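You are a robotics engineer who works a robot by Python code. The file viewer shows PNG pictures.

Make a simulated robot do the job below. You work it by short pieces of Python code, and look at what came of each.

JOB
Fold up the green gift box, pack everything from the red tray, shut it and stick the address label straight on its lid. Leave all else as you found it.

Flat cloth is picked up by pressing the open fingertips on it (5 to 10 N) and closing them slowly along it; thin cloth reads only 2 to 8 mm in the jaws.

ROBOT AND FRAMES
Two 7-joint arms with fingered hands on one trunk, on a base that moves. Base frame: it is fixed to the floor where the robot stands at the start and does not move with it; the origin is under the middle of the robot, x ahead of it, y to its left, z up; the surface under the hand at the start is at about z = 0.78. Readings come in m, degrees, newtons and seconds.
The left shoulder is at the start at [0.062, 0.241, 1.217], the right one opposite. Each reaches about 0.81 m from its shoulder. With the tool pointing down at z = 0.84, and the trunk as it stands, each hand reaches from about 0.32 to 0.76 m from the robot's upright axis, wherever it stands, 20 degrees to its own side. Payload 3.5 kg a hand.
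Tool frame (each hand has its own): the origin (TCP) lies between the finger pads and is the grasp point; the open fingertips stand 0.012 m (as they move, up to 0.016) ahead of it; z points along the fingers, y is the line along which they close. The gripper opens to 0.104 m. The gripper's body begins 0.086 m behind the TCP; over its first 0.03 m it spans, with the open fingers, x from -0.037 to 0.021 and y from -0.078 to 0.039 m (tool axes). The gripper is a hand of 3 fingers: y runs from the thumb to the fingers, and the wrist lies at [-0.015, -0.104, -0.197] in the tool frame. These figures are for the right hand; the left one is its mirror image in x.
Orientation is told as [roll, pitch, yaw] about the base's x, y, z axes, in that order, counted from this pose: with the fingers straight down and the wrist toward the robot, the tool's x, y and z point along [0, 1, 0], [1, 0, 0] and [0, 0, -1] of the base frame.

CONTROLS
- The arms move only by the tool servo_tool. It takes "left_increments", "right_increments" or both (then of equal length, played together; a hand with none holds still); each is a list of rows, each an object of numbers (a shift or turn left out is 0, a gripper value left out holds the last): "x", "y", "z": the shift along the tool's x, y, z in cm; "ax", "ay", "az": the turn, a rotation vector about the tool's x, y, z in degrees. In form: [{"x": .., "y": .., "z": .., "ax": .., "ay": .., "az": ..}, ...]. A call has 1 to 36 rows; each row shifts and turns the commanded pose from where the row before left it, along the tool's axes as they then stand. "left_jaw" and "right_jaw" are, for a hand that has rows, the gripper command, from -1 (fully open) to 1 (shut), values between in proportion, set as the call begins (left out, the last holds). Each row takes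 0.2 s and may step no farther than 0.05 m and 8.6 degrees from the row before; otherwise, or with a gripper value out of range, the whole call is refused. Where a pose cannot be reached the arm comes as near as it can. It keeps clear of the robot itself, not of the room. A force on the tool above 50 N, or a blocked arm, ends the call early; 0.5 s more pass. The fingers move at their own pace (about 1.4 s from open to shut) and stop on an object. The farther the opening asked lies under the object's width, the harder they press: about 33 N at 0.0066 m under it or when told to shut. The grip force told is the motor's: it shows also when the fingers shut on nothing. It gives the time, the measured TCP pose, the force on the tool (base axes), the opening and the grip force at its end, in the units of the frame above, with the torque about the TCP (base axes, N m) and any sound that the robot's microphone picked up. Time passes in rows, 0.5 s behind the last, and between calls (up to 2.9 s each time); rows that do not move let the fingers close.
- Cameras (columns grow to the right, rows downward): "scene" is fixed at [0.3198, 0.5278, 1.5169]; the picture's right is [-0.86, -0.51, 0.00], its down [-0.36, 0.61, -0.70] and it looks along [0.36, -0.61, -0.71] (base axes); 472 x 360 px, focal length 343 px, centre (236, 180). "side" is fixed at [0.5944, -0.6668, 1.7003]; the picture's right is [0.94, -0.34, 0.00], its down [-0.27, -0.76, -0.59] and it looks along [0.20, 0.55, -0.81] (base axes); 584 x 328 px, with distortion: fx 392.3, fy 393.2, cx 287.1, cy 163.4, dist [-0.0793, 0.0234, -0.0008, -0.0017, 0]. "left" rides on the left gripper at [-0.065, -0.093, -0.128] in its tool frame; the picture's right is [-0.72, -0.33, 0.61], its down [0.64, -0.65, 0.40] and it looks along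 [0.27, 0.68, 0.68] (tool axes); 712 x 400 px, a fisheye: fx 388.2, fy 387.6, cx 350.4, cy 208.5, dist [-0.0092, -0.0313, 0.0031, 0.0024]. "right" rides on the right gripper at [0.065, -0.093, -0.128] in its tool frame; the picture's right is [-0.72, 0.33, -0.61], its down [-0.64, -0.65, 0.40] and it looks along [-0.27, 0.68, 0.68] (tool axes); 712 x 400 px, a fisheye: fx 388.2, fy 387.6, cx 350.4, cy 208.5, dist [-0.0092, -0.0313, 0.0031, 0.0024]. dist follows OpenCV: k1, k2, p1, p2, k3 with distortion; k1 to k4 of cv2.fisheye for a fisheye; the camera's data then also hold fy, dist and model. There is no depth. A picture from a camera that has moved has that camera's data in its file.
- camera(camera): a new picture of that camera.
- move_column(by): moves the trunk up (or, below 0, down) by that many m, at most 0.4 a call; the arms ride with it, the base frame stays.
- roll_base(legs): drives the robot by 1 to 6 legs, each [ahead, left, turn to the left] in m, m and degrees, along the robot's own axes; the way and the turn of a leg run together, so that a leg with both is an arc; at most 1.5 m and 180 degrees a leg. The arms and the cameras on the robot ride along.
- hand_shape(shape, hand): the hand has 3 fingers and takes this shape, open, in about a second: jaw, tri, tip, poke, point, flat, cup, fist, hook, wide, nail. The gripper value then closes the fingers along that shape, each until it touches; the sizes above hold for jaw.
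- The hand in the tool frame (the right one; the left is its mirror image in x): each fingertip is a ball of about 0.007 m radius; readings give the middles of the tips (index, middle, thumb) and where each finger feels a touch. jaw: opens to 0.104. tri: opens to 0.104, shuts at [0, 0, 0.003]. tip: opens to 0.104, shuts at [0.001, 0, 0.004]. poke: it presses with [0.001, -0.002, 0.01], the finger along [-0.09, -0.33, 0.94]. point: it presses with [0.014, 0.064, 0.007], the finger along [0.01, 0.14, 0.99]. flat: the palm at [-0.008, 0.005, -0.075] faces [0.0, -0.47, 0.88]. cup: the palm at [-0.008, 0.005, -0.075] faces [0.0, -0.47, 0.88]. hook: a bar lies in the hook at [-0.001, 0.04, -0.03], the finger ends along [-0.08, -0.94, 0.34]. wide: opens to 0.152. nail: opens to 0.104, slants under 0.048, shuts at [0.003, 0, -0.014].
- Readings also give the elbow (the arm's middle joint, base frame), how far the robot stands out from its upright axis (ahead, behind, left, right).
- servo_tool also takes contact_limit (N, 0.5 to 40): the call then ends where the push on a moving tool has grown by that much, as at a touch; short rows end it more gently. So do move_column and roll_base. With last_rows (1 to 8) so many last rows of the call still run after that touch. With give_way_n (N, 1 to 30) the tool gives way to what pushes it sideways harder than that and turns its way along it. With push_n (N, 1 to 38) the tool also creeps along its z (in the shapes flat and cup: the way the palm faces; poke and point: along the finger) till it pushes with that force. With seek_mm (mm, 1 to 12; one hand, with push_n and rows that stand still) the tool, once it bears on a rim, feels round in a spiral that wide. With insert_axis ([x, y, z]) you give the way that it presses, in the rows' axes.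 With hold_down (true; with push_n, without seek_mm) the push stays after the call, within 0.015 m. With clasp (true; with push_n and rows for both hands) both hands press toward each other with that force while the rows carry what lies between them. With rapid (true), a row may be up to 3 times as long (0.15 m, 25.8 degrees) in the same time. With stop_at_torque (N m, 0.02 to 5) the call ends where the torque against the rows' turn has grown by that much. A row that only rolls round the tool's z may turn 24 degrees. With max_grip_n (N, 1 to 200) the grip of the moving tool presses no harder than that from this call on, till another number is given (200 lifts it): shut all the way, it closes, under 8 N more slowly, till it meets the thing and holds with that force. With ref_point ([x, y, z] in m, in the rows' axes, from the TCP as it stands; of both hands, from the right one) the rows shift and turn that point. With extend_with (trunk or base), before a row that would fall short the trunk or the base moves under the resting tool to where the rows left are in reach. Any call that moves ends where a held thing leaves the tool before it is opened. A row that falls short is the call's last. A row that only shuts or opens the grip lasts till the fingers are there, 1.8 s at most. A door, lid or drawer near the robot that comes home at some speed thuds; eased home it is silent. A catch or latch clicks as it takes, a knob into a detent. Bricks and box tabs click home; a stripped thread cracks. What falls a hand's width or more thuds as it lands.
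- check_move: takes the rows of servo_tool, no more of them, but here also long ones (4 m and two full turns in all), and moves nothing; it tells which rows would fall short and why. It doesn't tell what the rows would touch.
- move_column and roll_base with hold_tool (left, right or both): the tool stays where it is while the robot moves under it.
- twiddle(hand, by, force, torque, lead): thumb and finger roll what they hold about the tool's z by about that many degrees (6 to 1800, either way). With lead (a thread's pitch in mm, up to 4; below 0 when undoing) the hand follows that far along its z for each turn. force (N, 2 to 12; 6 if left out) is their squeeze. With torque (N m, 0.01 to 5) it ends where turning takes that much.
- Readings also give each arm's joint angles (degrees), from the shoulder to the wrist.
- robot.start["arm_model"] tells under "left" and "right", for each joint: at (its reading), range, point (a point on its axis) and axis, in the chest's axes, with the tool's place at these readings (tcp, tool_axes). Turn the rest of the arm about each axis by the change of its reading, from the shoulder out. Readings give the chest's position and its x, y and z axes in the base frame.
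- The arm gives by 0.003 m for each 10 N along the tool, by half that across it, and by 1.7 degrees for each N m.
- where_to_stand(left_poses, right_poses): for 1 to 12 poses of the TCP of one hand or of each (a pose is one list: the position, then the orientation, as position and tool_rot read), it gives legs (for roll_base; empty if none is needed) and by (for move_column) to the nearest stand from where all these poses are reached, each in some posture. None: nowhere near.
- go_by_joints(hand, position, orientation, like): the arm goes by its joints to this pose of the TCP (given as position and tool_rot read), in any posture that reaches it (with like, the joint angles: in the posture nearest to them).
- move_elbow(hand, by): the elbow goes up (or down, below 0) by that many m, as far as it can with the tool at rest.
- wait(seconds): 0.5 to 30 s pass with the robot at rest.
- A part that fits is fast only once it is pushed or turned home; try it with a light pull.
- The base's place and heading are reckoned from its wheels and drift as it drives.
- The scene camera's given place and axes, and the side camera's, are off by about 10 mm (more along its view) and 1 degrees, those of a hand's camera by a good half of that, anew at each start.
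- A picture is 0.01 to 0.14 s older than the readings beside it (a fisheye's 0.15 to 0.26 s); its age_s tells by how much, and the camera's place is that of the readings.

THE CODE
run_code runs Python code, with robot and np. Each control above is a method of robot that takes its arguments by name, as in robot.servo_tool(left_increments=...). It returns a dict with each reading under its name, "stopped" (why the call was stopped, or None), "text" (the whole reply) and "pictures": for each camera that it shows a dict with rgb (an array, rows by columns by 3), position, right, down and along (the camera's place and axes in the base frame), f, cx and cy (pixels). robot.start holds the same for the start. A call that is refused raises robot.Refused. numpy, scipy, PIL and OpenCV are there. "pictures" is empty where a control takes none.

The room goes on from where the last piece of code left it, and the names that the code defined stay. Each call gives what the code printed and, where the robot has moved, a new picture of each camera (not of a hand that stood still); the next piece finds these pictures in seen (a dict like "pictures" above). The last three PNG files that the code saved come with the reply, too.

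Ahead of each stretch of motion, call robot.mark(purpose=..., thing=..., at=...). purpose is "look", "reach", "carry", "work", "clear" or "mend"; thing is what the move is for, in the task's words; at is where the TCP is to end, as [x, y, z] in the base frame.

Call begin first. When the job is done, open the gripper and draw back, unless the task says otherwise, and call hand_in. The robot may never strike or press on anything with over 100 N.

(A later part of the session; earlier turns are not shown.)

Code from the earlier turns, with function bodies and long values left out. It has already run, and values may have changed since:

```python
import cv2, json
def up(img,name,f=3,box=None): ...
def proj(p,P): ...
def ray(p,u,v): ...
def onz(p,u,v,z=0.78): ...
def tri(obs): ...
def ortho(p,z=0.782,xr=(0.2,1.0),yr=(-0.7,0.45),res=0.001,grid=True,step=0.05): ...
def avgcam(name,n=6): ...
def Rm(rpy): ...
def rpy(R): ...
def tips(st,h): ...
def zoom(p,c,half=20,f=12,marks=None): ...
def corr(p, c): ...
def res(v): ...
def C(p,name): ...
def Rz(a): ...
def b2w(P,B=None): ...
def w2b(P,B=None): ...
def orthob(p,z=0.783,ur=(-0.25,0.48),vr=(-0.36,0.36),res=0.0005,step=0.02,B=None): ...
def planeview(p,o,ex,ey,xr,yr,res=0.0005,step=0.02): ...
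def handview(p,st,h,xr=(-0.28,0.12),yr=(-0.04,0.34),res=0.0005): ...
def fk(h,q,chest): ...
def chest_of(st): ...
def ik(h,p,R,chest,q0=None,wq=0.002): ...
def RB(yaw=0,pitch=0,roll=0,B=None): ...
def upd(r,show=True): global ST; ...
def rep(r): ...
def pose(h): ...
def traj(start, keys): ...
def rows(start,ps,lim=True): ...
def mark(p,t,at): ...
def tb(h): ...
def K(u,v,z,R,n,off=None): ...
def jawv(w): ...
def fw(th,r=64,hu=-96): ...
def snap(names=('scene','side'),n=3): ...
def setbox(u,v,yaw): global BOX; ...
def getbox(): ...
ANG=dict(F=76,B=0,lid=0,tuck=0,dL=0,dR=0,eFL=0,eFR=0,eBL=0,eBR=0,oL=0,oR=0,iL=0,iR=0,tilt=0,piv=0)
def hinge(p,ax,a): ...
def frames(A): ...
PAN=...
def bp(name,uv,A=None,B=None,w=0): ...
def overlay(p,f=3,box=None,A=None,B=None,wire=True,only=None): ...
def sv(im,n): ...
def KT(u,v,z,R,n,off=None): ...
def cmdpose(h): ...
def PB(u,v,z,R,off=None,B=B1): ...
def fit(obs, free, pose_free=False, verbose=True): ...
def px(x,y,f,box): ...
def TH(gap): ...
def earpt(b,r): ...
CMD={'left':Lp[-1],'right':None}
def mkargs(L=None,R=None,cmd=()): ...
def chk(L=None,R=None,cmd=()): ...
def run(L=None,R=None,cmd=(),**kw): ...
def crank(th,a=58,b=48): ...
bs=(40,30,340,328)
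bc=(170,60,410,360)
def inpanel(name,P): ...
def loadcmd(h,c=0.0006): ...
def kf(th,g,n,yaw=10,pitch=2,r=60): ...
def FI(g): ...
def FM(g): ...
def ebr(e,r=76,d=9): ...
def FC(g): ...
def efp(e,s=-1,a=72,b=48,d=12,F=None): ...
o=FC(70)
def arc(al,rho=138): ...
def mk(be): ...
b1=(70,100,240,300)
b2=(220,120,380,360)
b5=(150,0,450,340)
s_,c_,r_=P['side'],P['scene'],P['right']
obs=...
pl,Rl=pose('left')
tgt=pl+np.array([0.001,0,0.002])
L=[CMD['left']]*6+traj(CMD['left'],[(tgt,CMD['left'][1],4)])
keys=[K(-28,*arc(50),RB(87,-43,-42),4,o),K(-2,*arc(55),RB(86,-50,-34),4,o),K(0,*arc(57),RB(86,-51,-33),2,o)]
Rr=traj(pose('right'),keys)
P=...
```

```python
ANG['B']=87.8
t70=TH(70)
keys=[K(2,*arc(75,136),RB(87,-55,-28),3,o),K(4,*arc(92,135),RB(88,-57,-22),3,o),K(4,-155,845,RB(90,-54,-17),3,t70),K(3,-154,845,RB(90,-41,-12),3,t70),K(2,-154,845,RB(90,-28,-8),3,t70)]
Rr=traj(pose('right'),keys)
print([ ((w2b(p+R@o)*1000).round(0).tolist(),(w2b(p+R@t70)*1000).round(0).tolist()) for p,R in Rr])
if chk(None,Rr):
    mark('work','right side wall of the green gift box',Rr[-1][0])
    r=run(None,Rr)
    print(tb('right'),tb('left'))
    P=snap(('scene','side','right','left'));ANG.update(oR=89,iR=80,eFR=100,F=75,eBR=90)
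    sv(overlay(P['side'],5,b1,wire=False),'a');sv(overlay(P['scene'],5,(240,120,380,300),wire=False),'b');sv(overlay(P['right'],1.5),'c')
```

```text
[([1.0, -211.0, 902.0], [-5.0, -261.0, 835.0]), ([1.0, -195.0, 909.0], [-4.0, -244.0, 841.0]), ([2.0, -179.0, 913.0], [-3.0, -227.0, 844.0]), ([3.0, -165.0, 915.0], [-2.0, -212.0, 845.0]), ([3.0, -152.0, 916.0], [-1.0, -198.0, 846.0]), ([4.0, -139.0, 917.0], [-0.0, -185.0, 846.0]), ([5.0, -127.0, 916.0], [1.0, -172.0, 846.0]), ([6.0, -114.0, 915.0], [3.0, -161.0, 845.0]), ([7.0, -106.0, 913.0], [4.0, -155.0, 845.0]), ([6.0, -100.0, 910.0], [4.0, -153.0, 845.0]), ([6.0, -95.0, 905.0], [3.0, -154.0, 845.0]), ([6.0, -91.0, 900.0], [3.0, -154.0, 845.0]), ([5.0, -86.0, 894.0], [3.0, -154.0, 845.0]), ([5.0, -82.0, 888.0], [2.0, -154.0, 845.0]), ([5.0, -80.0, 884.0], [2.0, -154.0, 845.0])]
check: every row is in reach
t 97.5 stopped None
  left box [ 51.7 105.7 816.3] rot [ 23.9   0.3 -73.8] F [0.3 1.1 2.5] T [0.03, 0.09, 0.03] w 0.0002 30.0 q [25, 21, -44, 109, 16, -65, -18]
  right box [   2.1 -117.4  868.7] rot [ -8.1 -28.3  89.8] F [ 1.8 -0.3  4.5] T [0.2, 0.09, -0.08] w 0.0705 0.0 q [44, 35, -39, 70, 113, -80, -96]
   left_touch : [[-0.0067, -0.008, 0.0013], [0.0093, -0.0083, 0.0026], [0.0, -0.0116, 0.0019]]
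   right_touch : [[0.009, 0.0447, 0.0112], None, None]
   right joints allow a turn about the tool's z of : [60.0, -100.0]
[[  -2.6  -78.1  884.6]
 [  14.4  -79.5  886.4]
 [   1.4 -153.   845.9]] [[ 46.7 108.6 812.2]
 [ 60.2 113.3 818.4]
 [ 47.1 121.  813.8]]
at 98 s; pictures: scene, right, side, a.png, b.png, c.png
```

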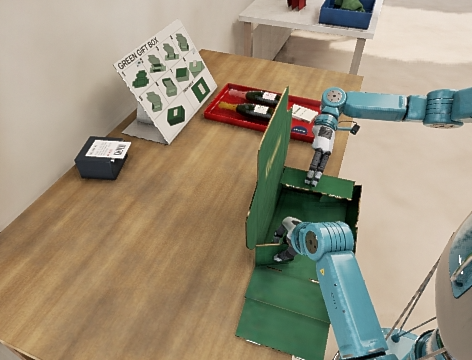

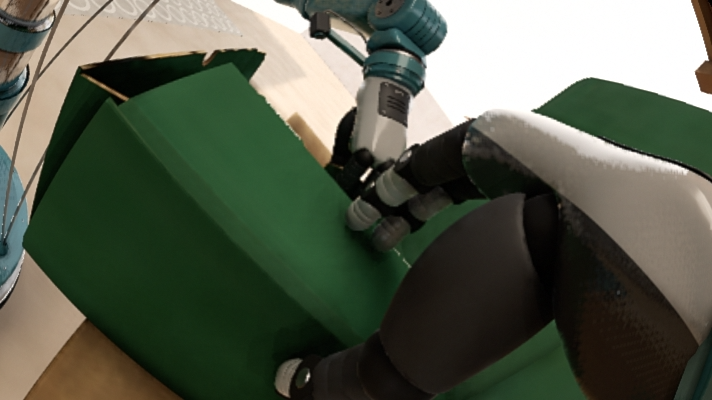

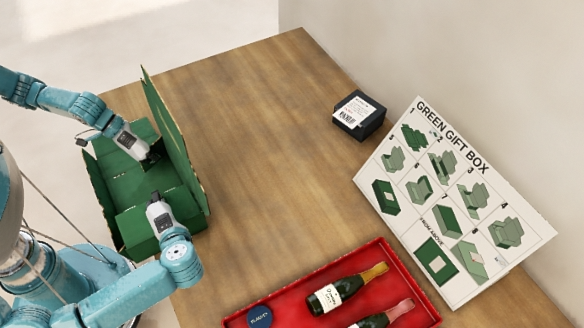

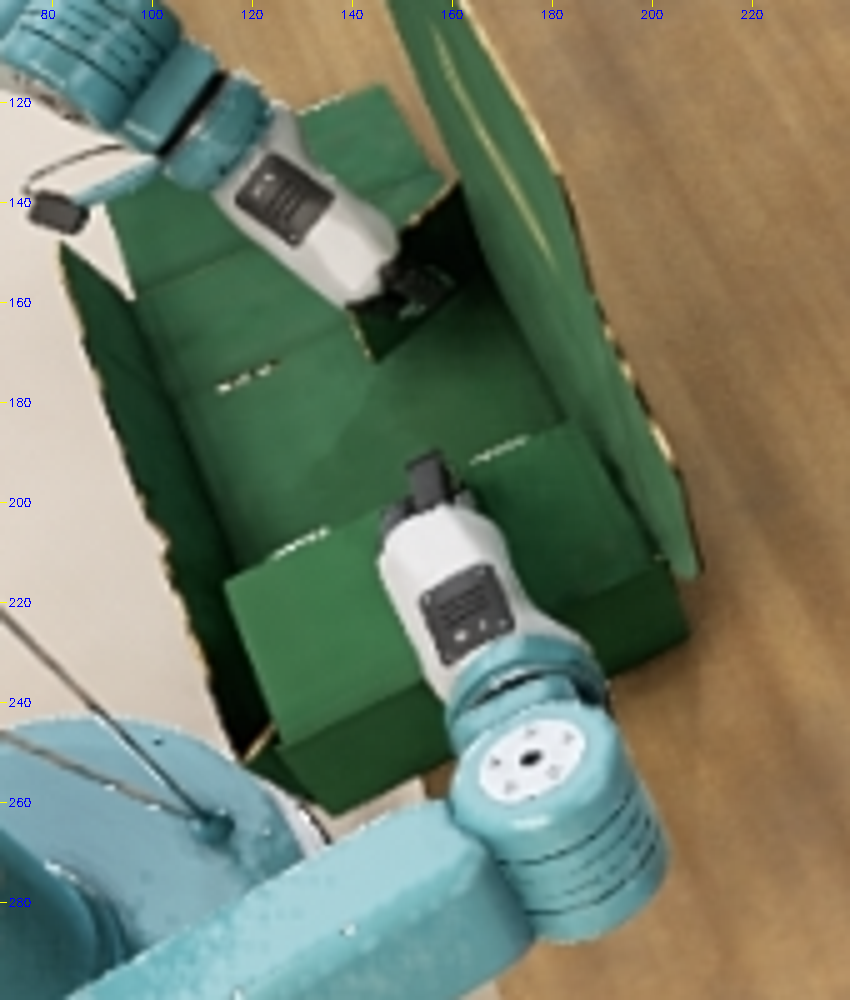

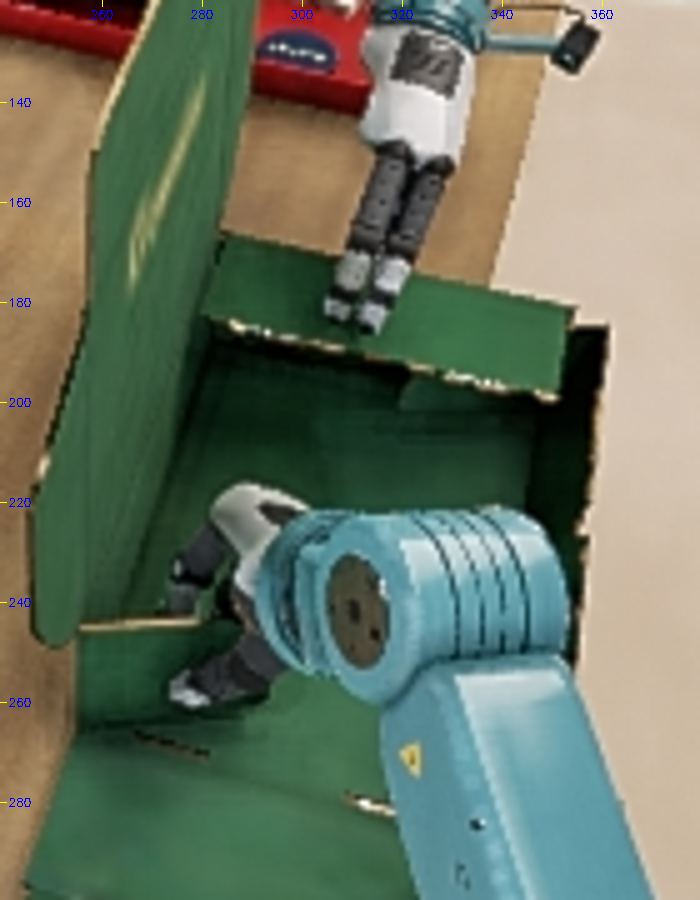

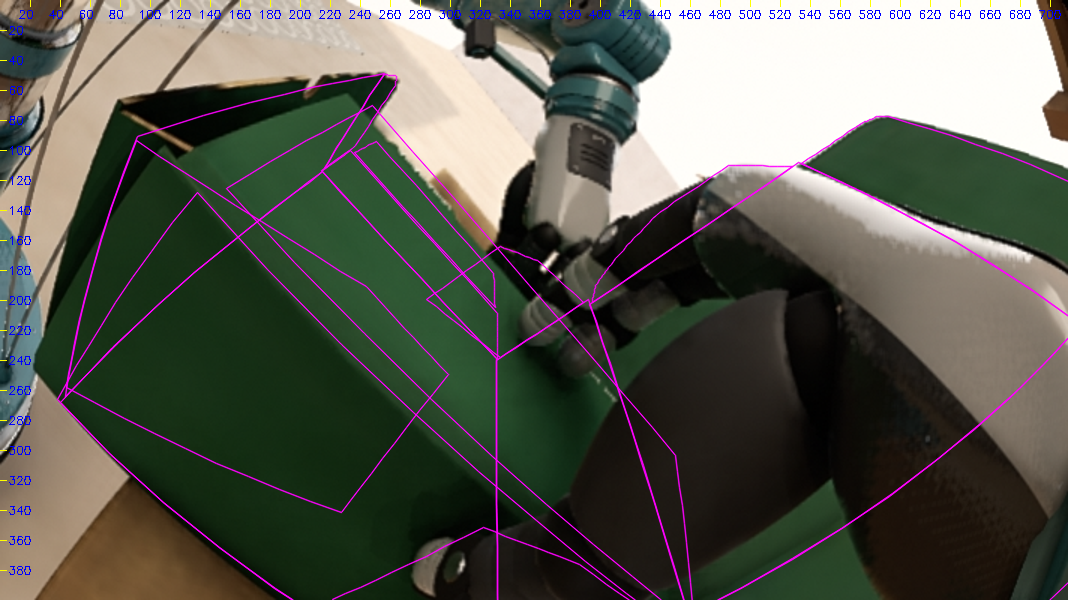

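```python
s_,c_,r_=P['side'],P['scene'],P['right'];b6=(240,120,380,300);b0=(0,0,712,400)
obs=[(r_,'oR',(-97.5,-144),px(35,370,1.5,b0)),(r_,'oR',(-97.5,-228),px(166,146,1.5,b0)),(r_,'iR',(-90.5,-314),px(348,94,1.5,b0)),(r_,'F',(-177,-141),px(121,103,1.5,b0)),
(s_,'iR',(-90.5,-314),px(225,581,5,b1)),(s_,'iR',(90.5,-314),px(570,422,5,b1)),(s_,'oR',(-97.5,-144),px(334,815,5,b1)),(s_,'oR',(97.5,-144),px(691,633,5,b1)),(s_,'F',(-177,-141),px(243,762,5,b1)),(s_,'eFL',(-162,232),px(61,241,5,b1)),(s_,'oL',(-97,228),px(134,301,5,b1)),(s_,'iL',(90.5,314),px(384,84,5,b1)),
(c_,'eFR',(-101,-232),px(402,409,5,b6)),(c_,'iR',(-90.5,-314),px(560,400,5,b6)),(c_,'F',(-177,-141),px(608,327,5,b6))]
fit(obs,['F','eFR','oR','iR'],True)
sv(overlay(P['scene'],5,b6),'a');sv(overlay(P['left'],1.5),'b');sv(overlay(P['right'],1.5),'c');print(tb('right'),tb('left'))
```

```text
{'F': 75.9, 'eFR': 121.3, 'oR': 89.5, 'iR': 82.5} [-93.8  -6.7   3.1] res [0.2, -3.6, 1.4, 0.6, 0.2, 0.4, -1.0, 1.7, 0.3, 2.3, 1.7, 1.0, 0.0, 1.5, 0.3, 1.4, -0.3, 1.9, -0.6, -0.1, -0.9, 0.2, -0.4, 0.5, 0.2, -0.1, -0.8, -3.0, -0.0, -1.6]
[[   6.4  -76.4  884.6]
 [  23.5  -77.1  886.4]
 [  13.3 -151.1  845.9]] [[ 48.3 112.1 812.2]
 [ 61.6 117.3 818.4]
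 [ 48.2 124.5 813.8]]
at 98 s; pictures: a.png, b.png, c.png
```

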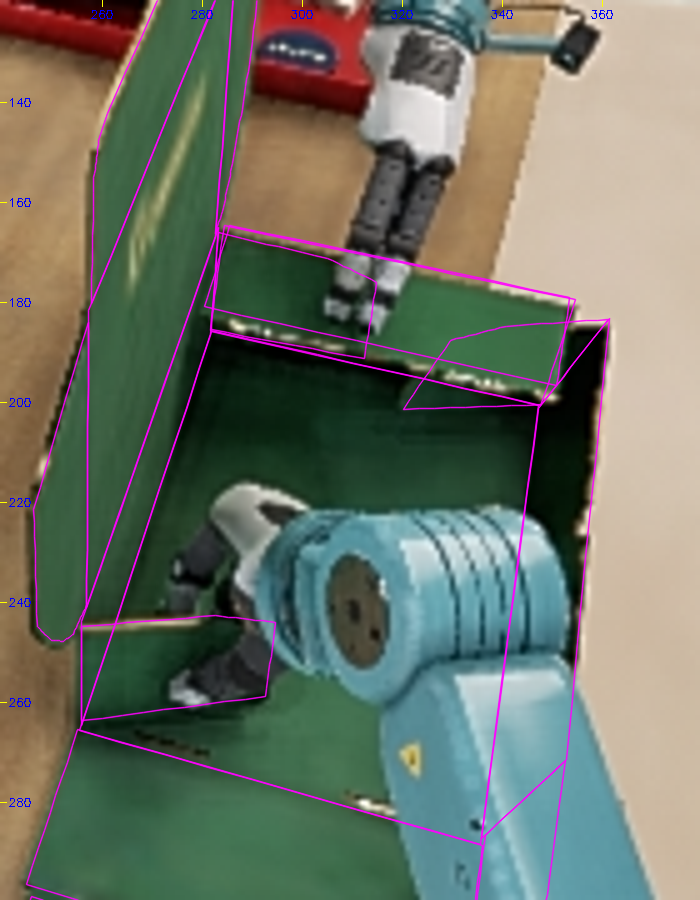

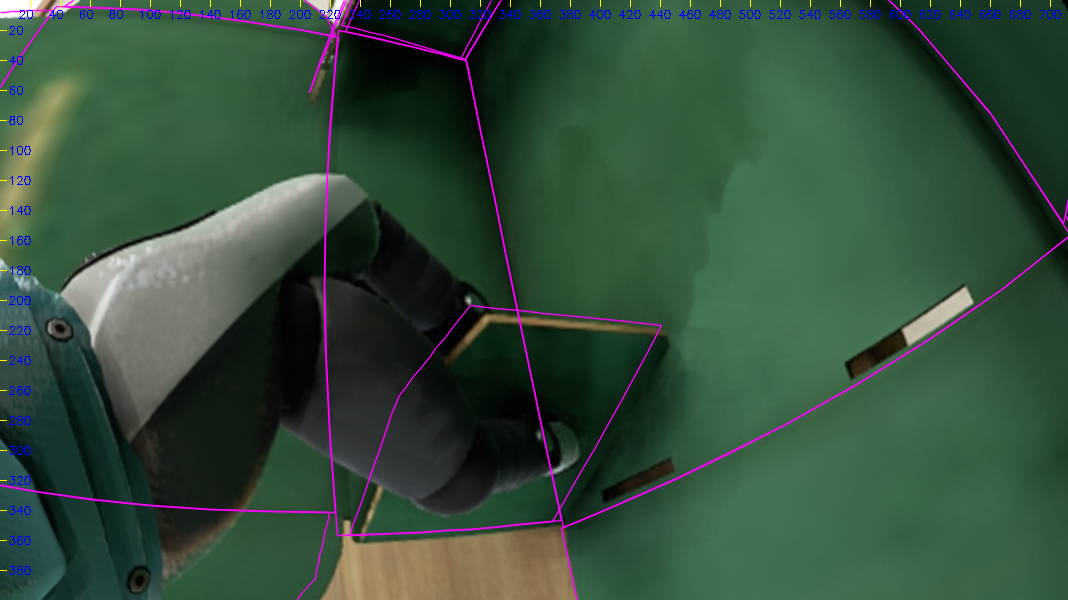

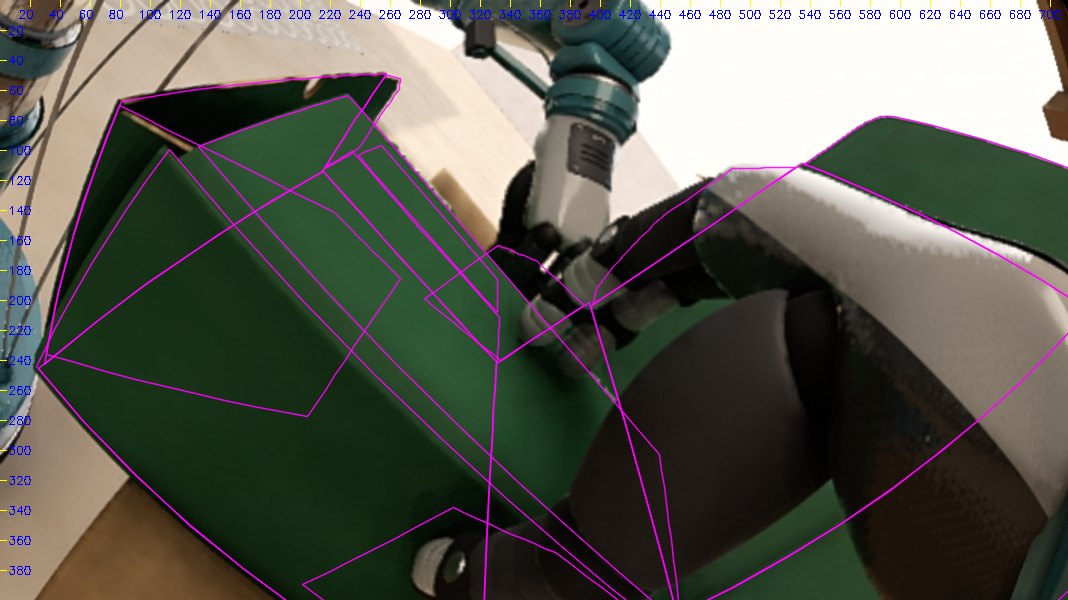

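```python
def gam(p,g=0.5):
    q=dict(p);q['rgb']=(255*(p['rgb']/255.)**g).astype(np.uint8);return q
bb=(10,30,200,260)
im=overlay(gam(P['right']),5,bb,wire=False)
for e,col in ((90,(255,0,0)),(100,(255,255,0)),(110,(0,255,255)),(120,(255,0,255))):
    A=dict(ANG);A['eFR']=e;q=(proj(P['right'],bp('eFR',[(-177,-141),(-175,-175),(-173,-203)],A))+0.5-np.array(bb[:2]))*5
    cv2.polylines(im,[q.round().astype(np.int32)],False,col,1,cv2.LINE_AA)
sv(im,'c')
bb2=(270,160,370,230);im=overlay(gam(P['scene'],0.45),9,bb2,wire=False);im2=im.copy()
for e,col in ((90,(255,0,0)),(100,(255,255,0)),(110,(0,255,255)),(120,(255,0,255))):
    A=dict(ANG);A['eFR']=e;q=(proj(P['scene'],bp('eFR',PAN['eFR'][:3],A))+0.5-np.array(bb2[:2]))*9
    cv2.polylines(im2,[q.round().astype(np.int32)],False,col,1,cv2.LINE_AA)
sv(im,'a');sv(im2,'b')
```

```text
at 98 s; pictures: c.png, a.png, b.png
```

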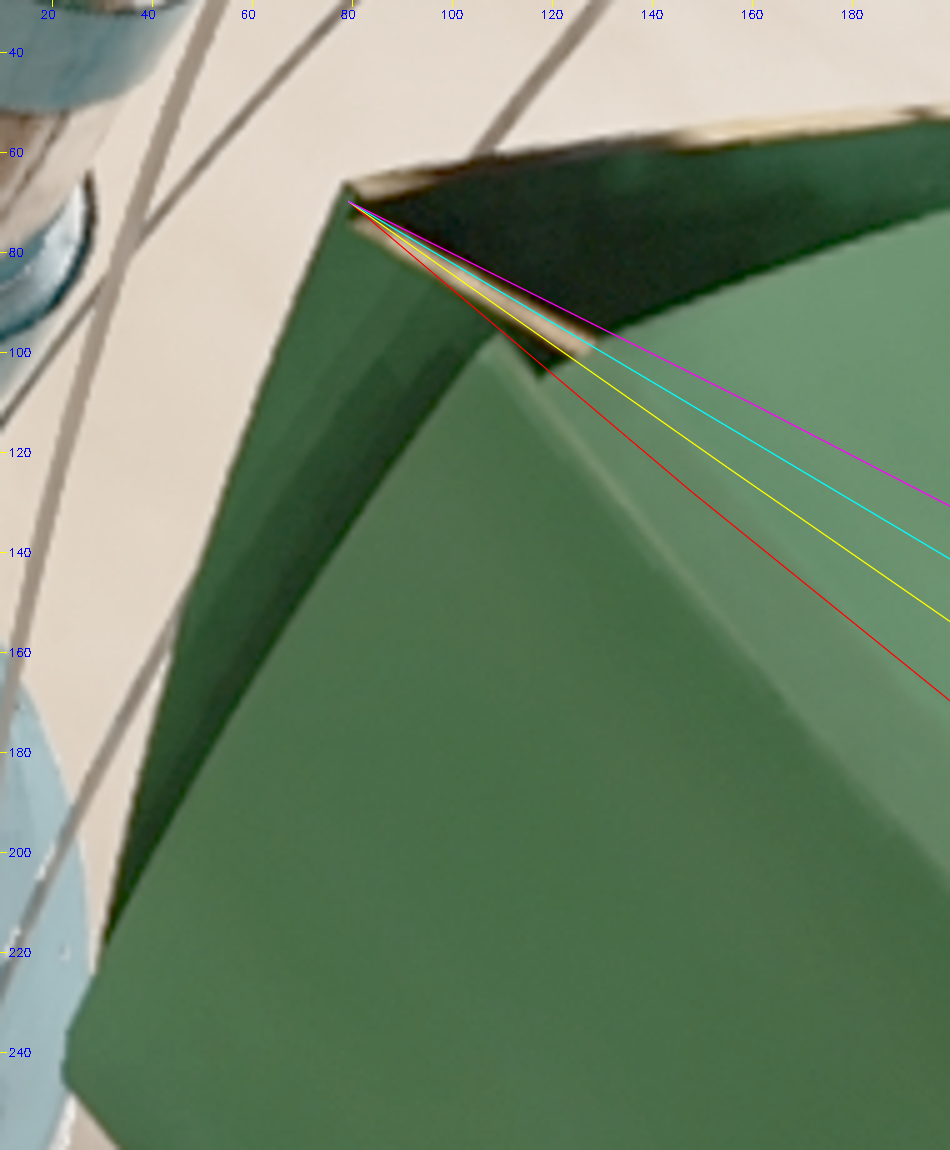

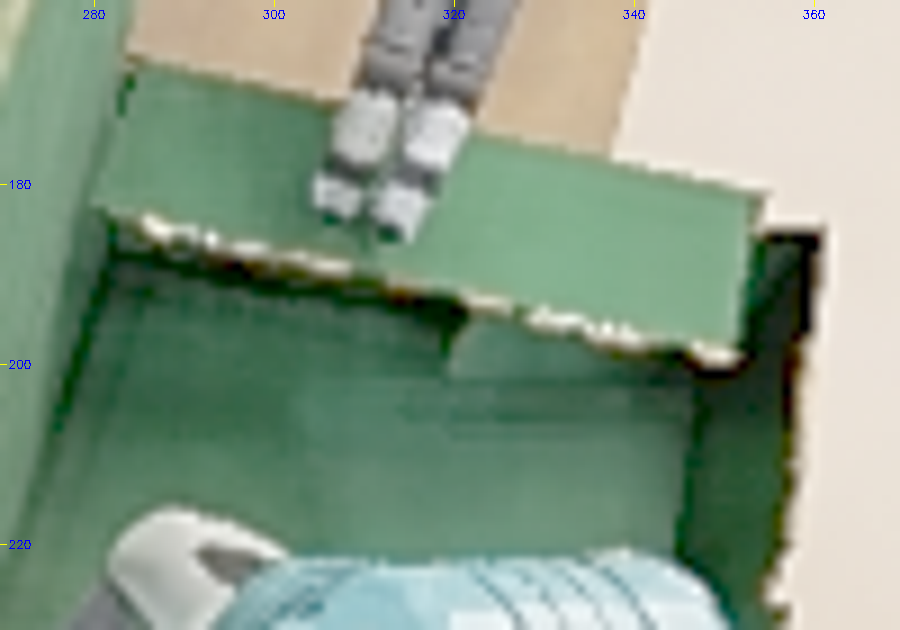

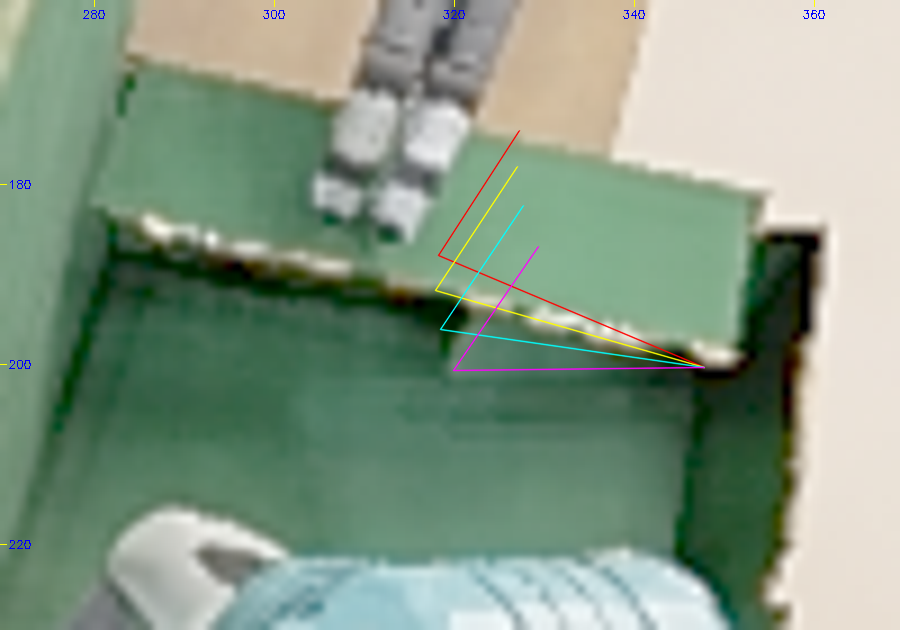

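```python
ANG['eFR']=117
keys=[K(11,-152,843,RB(91,-20,-6),3,t70),K(9,-152.5,841,RB(90,-13,-4),3,t70)]
Rr=traj(pose('right'),keys)
def earpic():
    bb=(10,0,260,260);im=overlay(gam(P['right']),4,bb,wire=False)
    for e,col in ((90,(255,0,0)),(100,(255,255,0)),(110,(0,255,255)),(120,(255,0,255))):
        A=dict(ANG);A['eFR']=e;q=(proj(P['right'],bp('eFR',[(-177,-141),(-175,-175),(-173,-203)],A))+0.5-np.array(bb[:2]))*4
        cv2.polylines(im,[q.round().astype(np.int32)],False,col,1,cv2.LINE_AA)
    return im
if chk(None,Rr):
    mark('work','right inner wall of the green gift box',Rr[-1][0])
    r=run(None,Rr)
    print(tb('right'),tb('left'))
    P=snap(('scene','side','right','left'));ANG.update(iR=105,F=84)
    sv(overlay(P['side'],5,b1),'a');sv(overlay(gam(P['scene']),9,bb2,wire=False),'b');sv(earpic(),'c')
```

```text
check: every row is in reach
t 99.0 stopped None
  left box [ 53.4 109.5 816.3] rot [ 23.9   0.3 -71.6] F [1.  1.8 4.2] T [0.01, 0.05, 0.0] w 0.0002 29.8 q [25, 21, -44, 109, 16, -65, -18]
  right box [   9.1 -114.2  854.7] rot [ -4.  -13.1  90. ] F [ 1.1 -2.3  5.9] T [0.24, 0.03, -0.03] w 0.0696 0.0 q [48, 36, -46, 78, 100, -76, -82]
   left_touch : [[-0.0069, -0.0082, 0.0025], [0.0092, -0.009, 0.0022], [-0.0001, -0.0104, 0.0016]]
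   right_touch : [[0.0064, 0.0388, 0.0099], [-0.0069, 0.0424, 0.0114], None]
   right joints allow a turn about the tool's z of : [160.0, -110.0]
[[   2.1  -73.4  859. ]
 [  21.1  -72.8  861. ]
 [   8.3 -154.6  842.1]] [[ 48.3 112.1 812.2]
 [ 61.4 117.8 819.3]
 [ 48.2 124.5 813.8]]
at 99 s; pictures: scene, right, side, a.png, b.png, c.png
```

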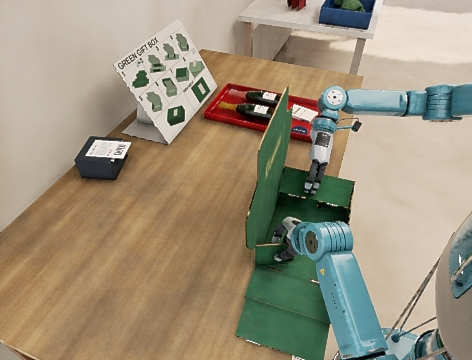

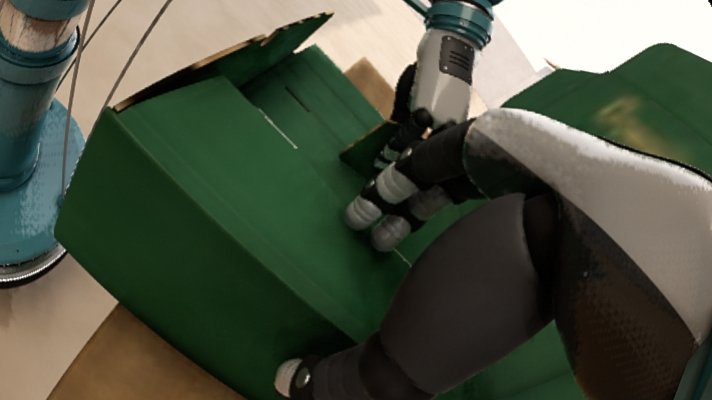

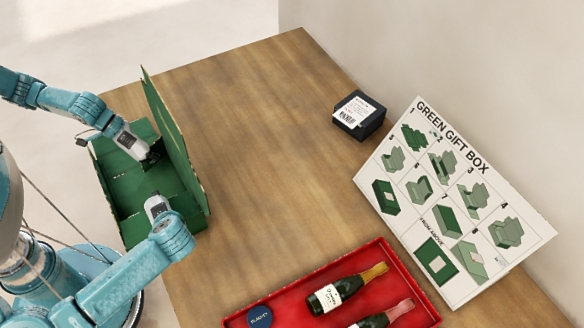

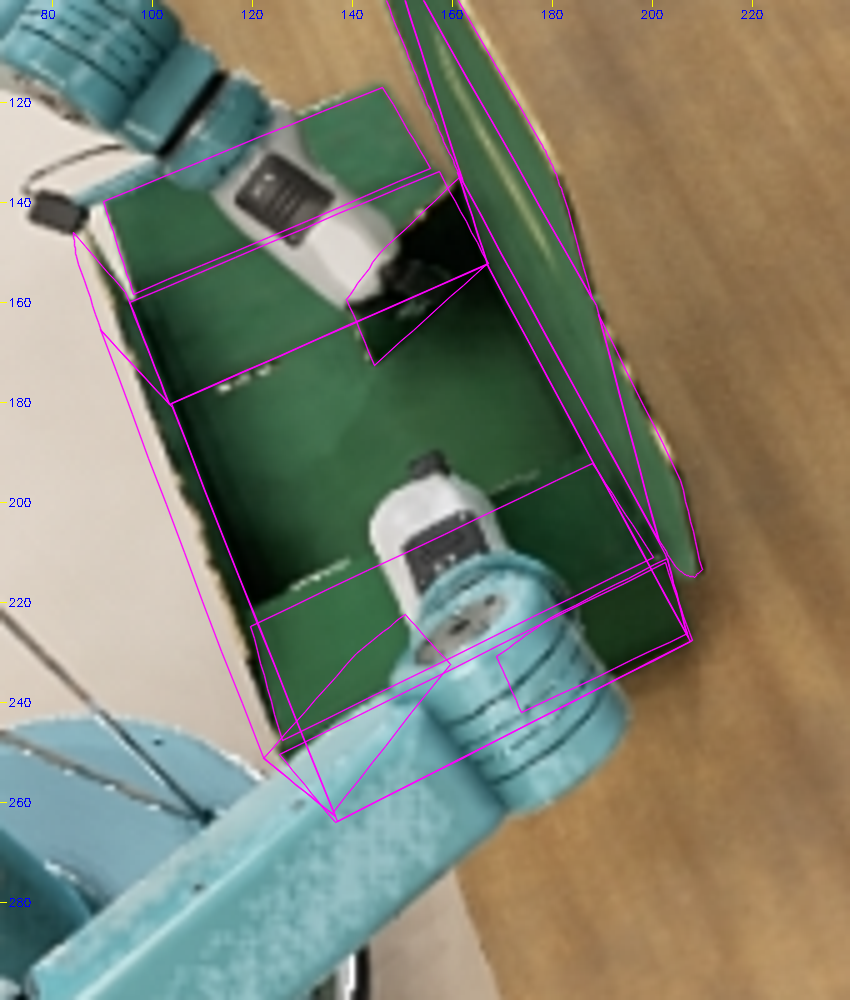

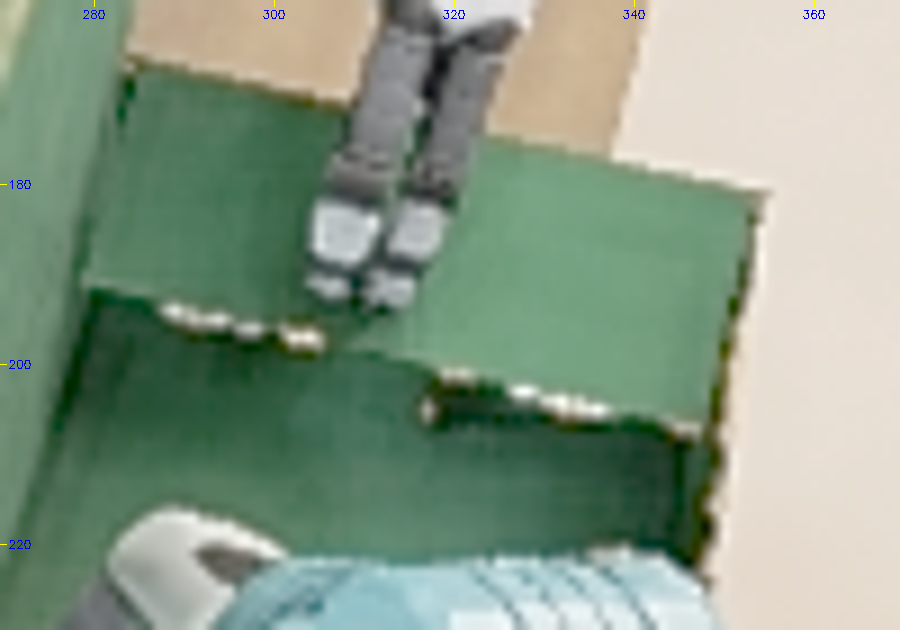

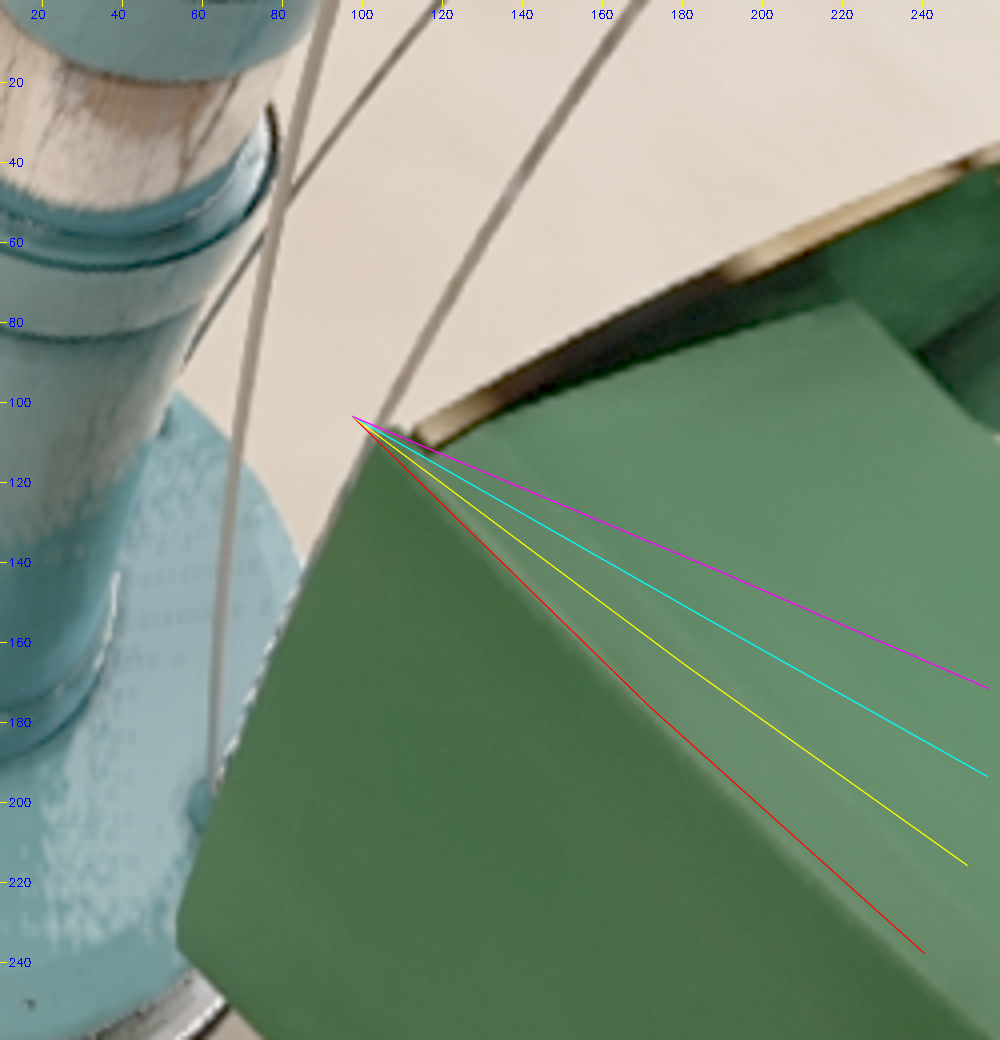

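```python
s_,c_,r_=P['side'],P['scene'],P['right']
b7=(10,0,260,260)
obs=[(r_,'oR',(-97.5,-144),px(178,935,4,b7)),(r_,'oR',(-97.5,-228),px(388,428,4,b7)),(r_,'iR',(-90.5,-314),px(850,297,4,b7)),(r_,'F',(-178,-141),px(418,440,4,b7)),(r_,'eFL',(-162,232),(333,14)),
(s_,'iR',(-90.5,-314),px(251,607,5,b1)),(s_,'oR',(97.5,-144),px(691,633,5,b1)),(s_,'oL',(-97,228),px(134,301,5,b1)),(s_,'iL',(90.5,314),px(384,84,5,b1)),
(c_,'eFR',(-101,-232),px(424,424,9,bb2)),(c_,'iR',(-90.5,-314),px(700,435,9,bb2)),(c_,'iR',(90.5,-314),px(88,288,9,bb2))]
fit(obs,['F','eFR','oR','iR'],True)
sv(overlay(gam(P['scene']),5,b6),'a');sv(overlay(gam(P['left']),1.5,wire=False),'b');sv(overlay(P['right'],1.5),'c');print(tb('right'),tb('left'))
print((w2b(bp('eFR',PAN['eFR']))*1000).round(1));print((w2b(bp('iR',PAN['iR']))*1000).round(1))
```

```text
{'F': 89.8, 'eFR': 120.5, 'oR': 90.2, 'iR': 101.7} [-96.5  -5.    3.1] res [1.3, 0.3, 1.0, -0.4, -0.2, 0.4, -0.6, 0.3, 2.7, -0.7, -2.2, 2.4, -0.9, 1.3, -2.0, 0.2, -1.3, 0.5, 1.8, -0.9, 1.8, -2.8, 0.8, -2.3]
[[   4.9  -75.2  859. ]
 [  23.8  -74.6  861. ]
 [  11.1 -156.4  842.1]] [[ 51.  110.3 812.2]
 [ 64.1 116.  819.3]
 [ 50.8 122.7 813.8]]
[[ -96.  -141.   787. ]
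 [ -17.6  -94.8  788.3]
 [ -17.8  -94.8  849.3]
 [ -42.8 -109.5  860.2]
 [ -96.3 -141.   864. ]]
[[ -93.3 -139.8  870.1]
 [  93.3 -139.8  870.1]
 [  90.5  -60.6  853.4]
 [ -90.5  -60.6  853.4]]
at 99 s; pictures: a.png, b.png, c.png
```

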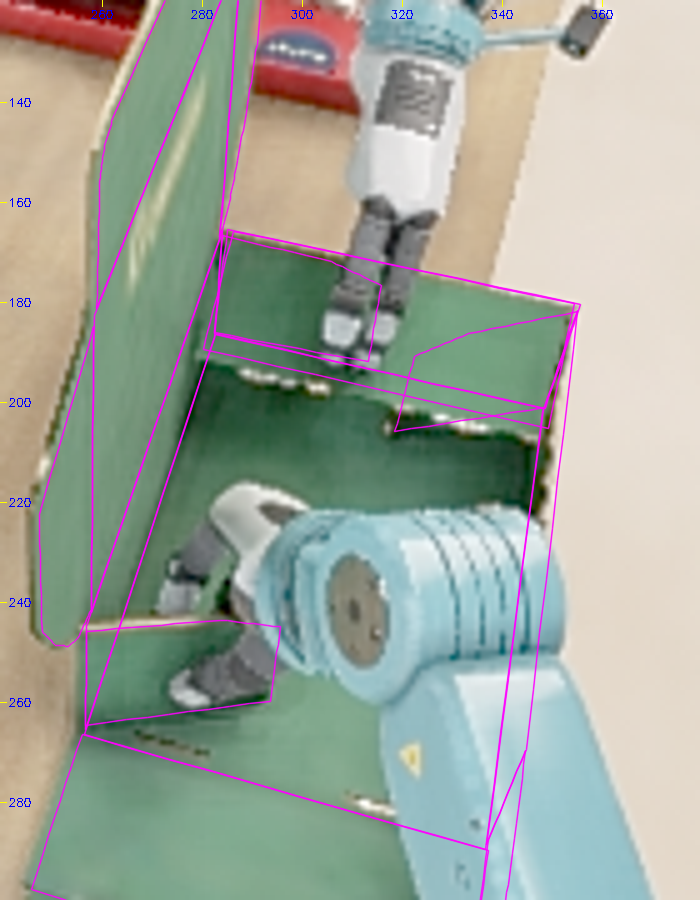

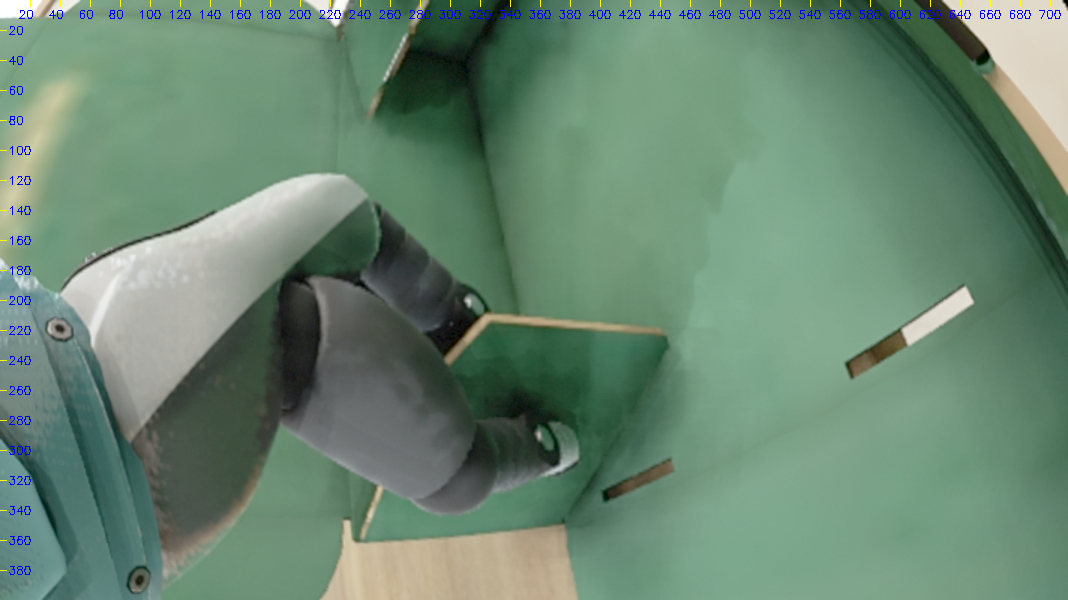

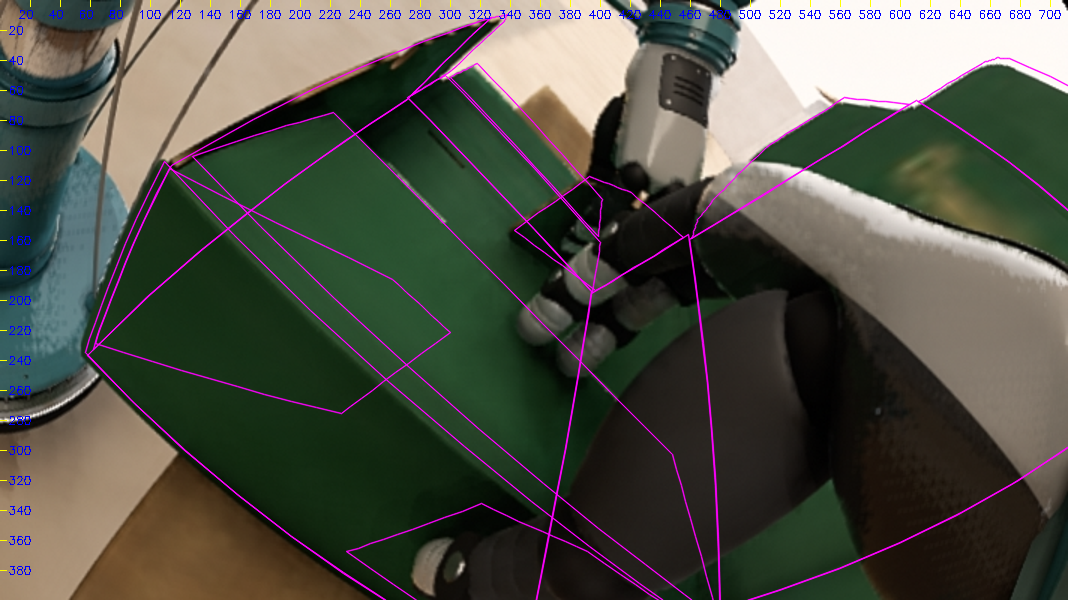

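```python
keys=[K(11,-154.5,843,RB(90,-22,-5),3,t70)]
Rr=traj(pose('right'),keys);Rr+=[Rr[-1]]
if chk(None,Rr):
    mark('mend','right front ear of the green gift box',Rr[-1][0])
    r=run(None,Rr)
    print(tb('right'),tb('left'))
    P=snap(('scene','side','right','left'));ANG.update(iR=91,F=80)
    sv(overlay(P['side'],5,b1),'a');sv(overlay(gam(P['scene']),9,bb2,wire=False),'b');sv(earpic(),'c')
```

```text
check: every row is in reach
t 100.3 stopped None
  left box [ 56.  107.6 816.3] rot [ 23.9   0.3 -71.6] F [-0.2  1.8  2.2] T [-0.01, 0.06, -0.01] w 0.0002 29.7 q [25, 21, -44, 109, 16, -65, -18]
  right box [   9.5 -113.9  858.8] rot [ -5.  -21.8  90.2] F [ 0.  -0.3  1.6] T [0.08, 0.01, 0.01] w 0.0702 0.1 q [45, 36, -42, 74, 107, -77, -89]
   left_touch : [[-0.0064, -0.0079, 0.0018], [0.0102, -0.0096, 0.0023], [-0.0006, -0.0115, 0.0024]]
   right_touch : [[0.0064, 0.0398, 0.0096], [-0.0057, 0.0433, 0.0117], None]
   right joints allow a turn about the tool's z of : [220.0, -110.0]
[[   3.4  -72.8  870.1]
 [  21.4  -73.9  871.5]
 [   8.9 -151.9  840.2]] [[ 51.  110.3 812.2]
 [ 64.1 116.  819.3]
 [ 50.8 122.7 813.8]]
at 100 s; pictures: scene, right, side, a.png, b.png, c.png
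```

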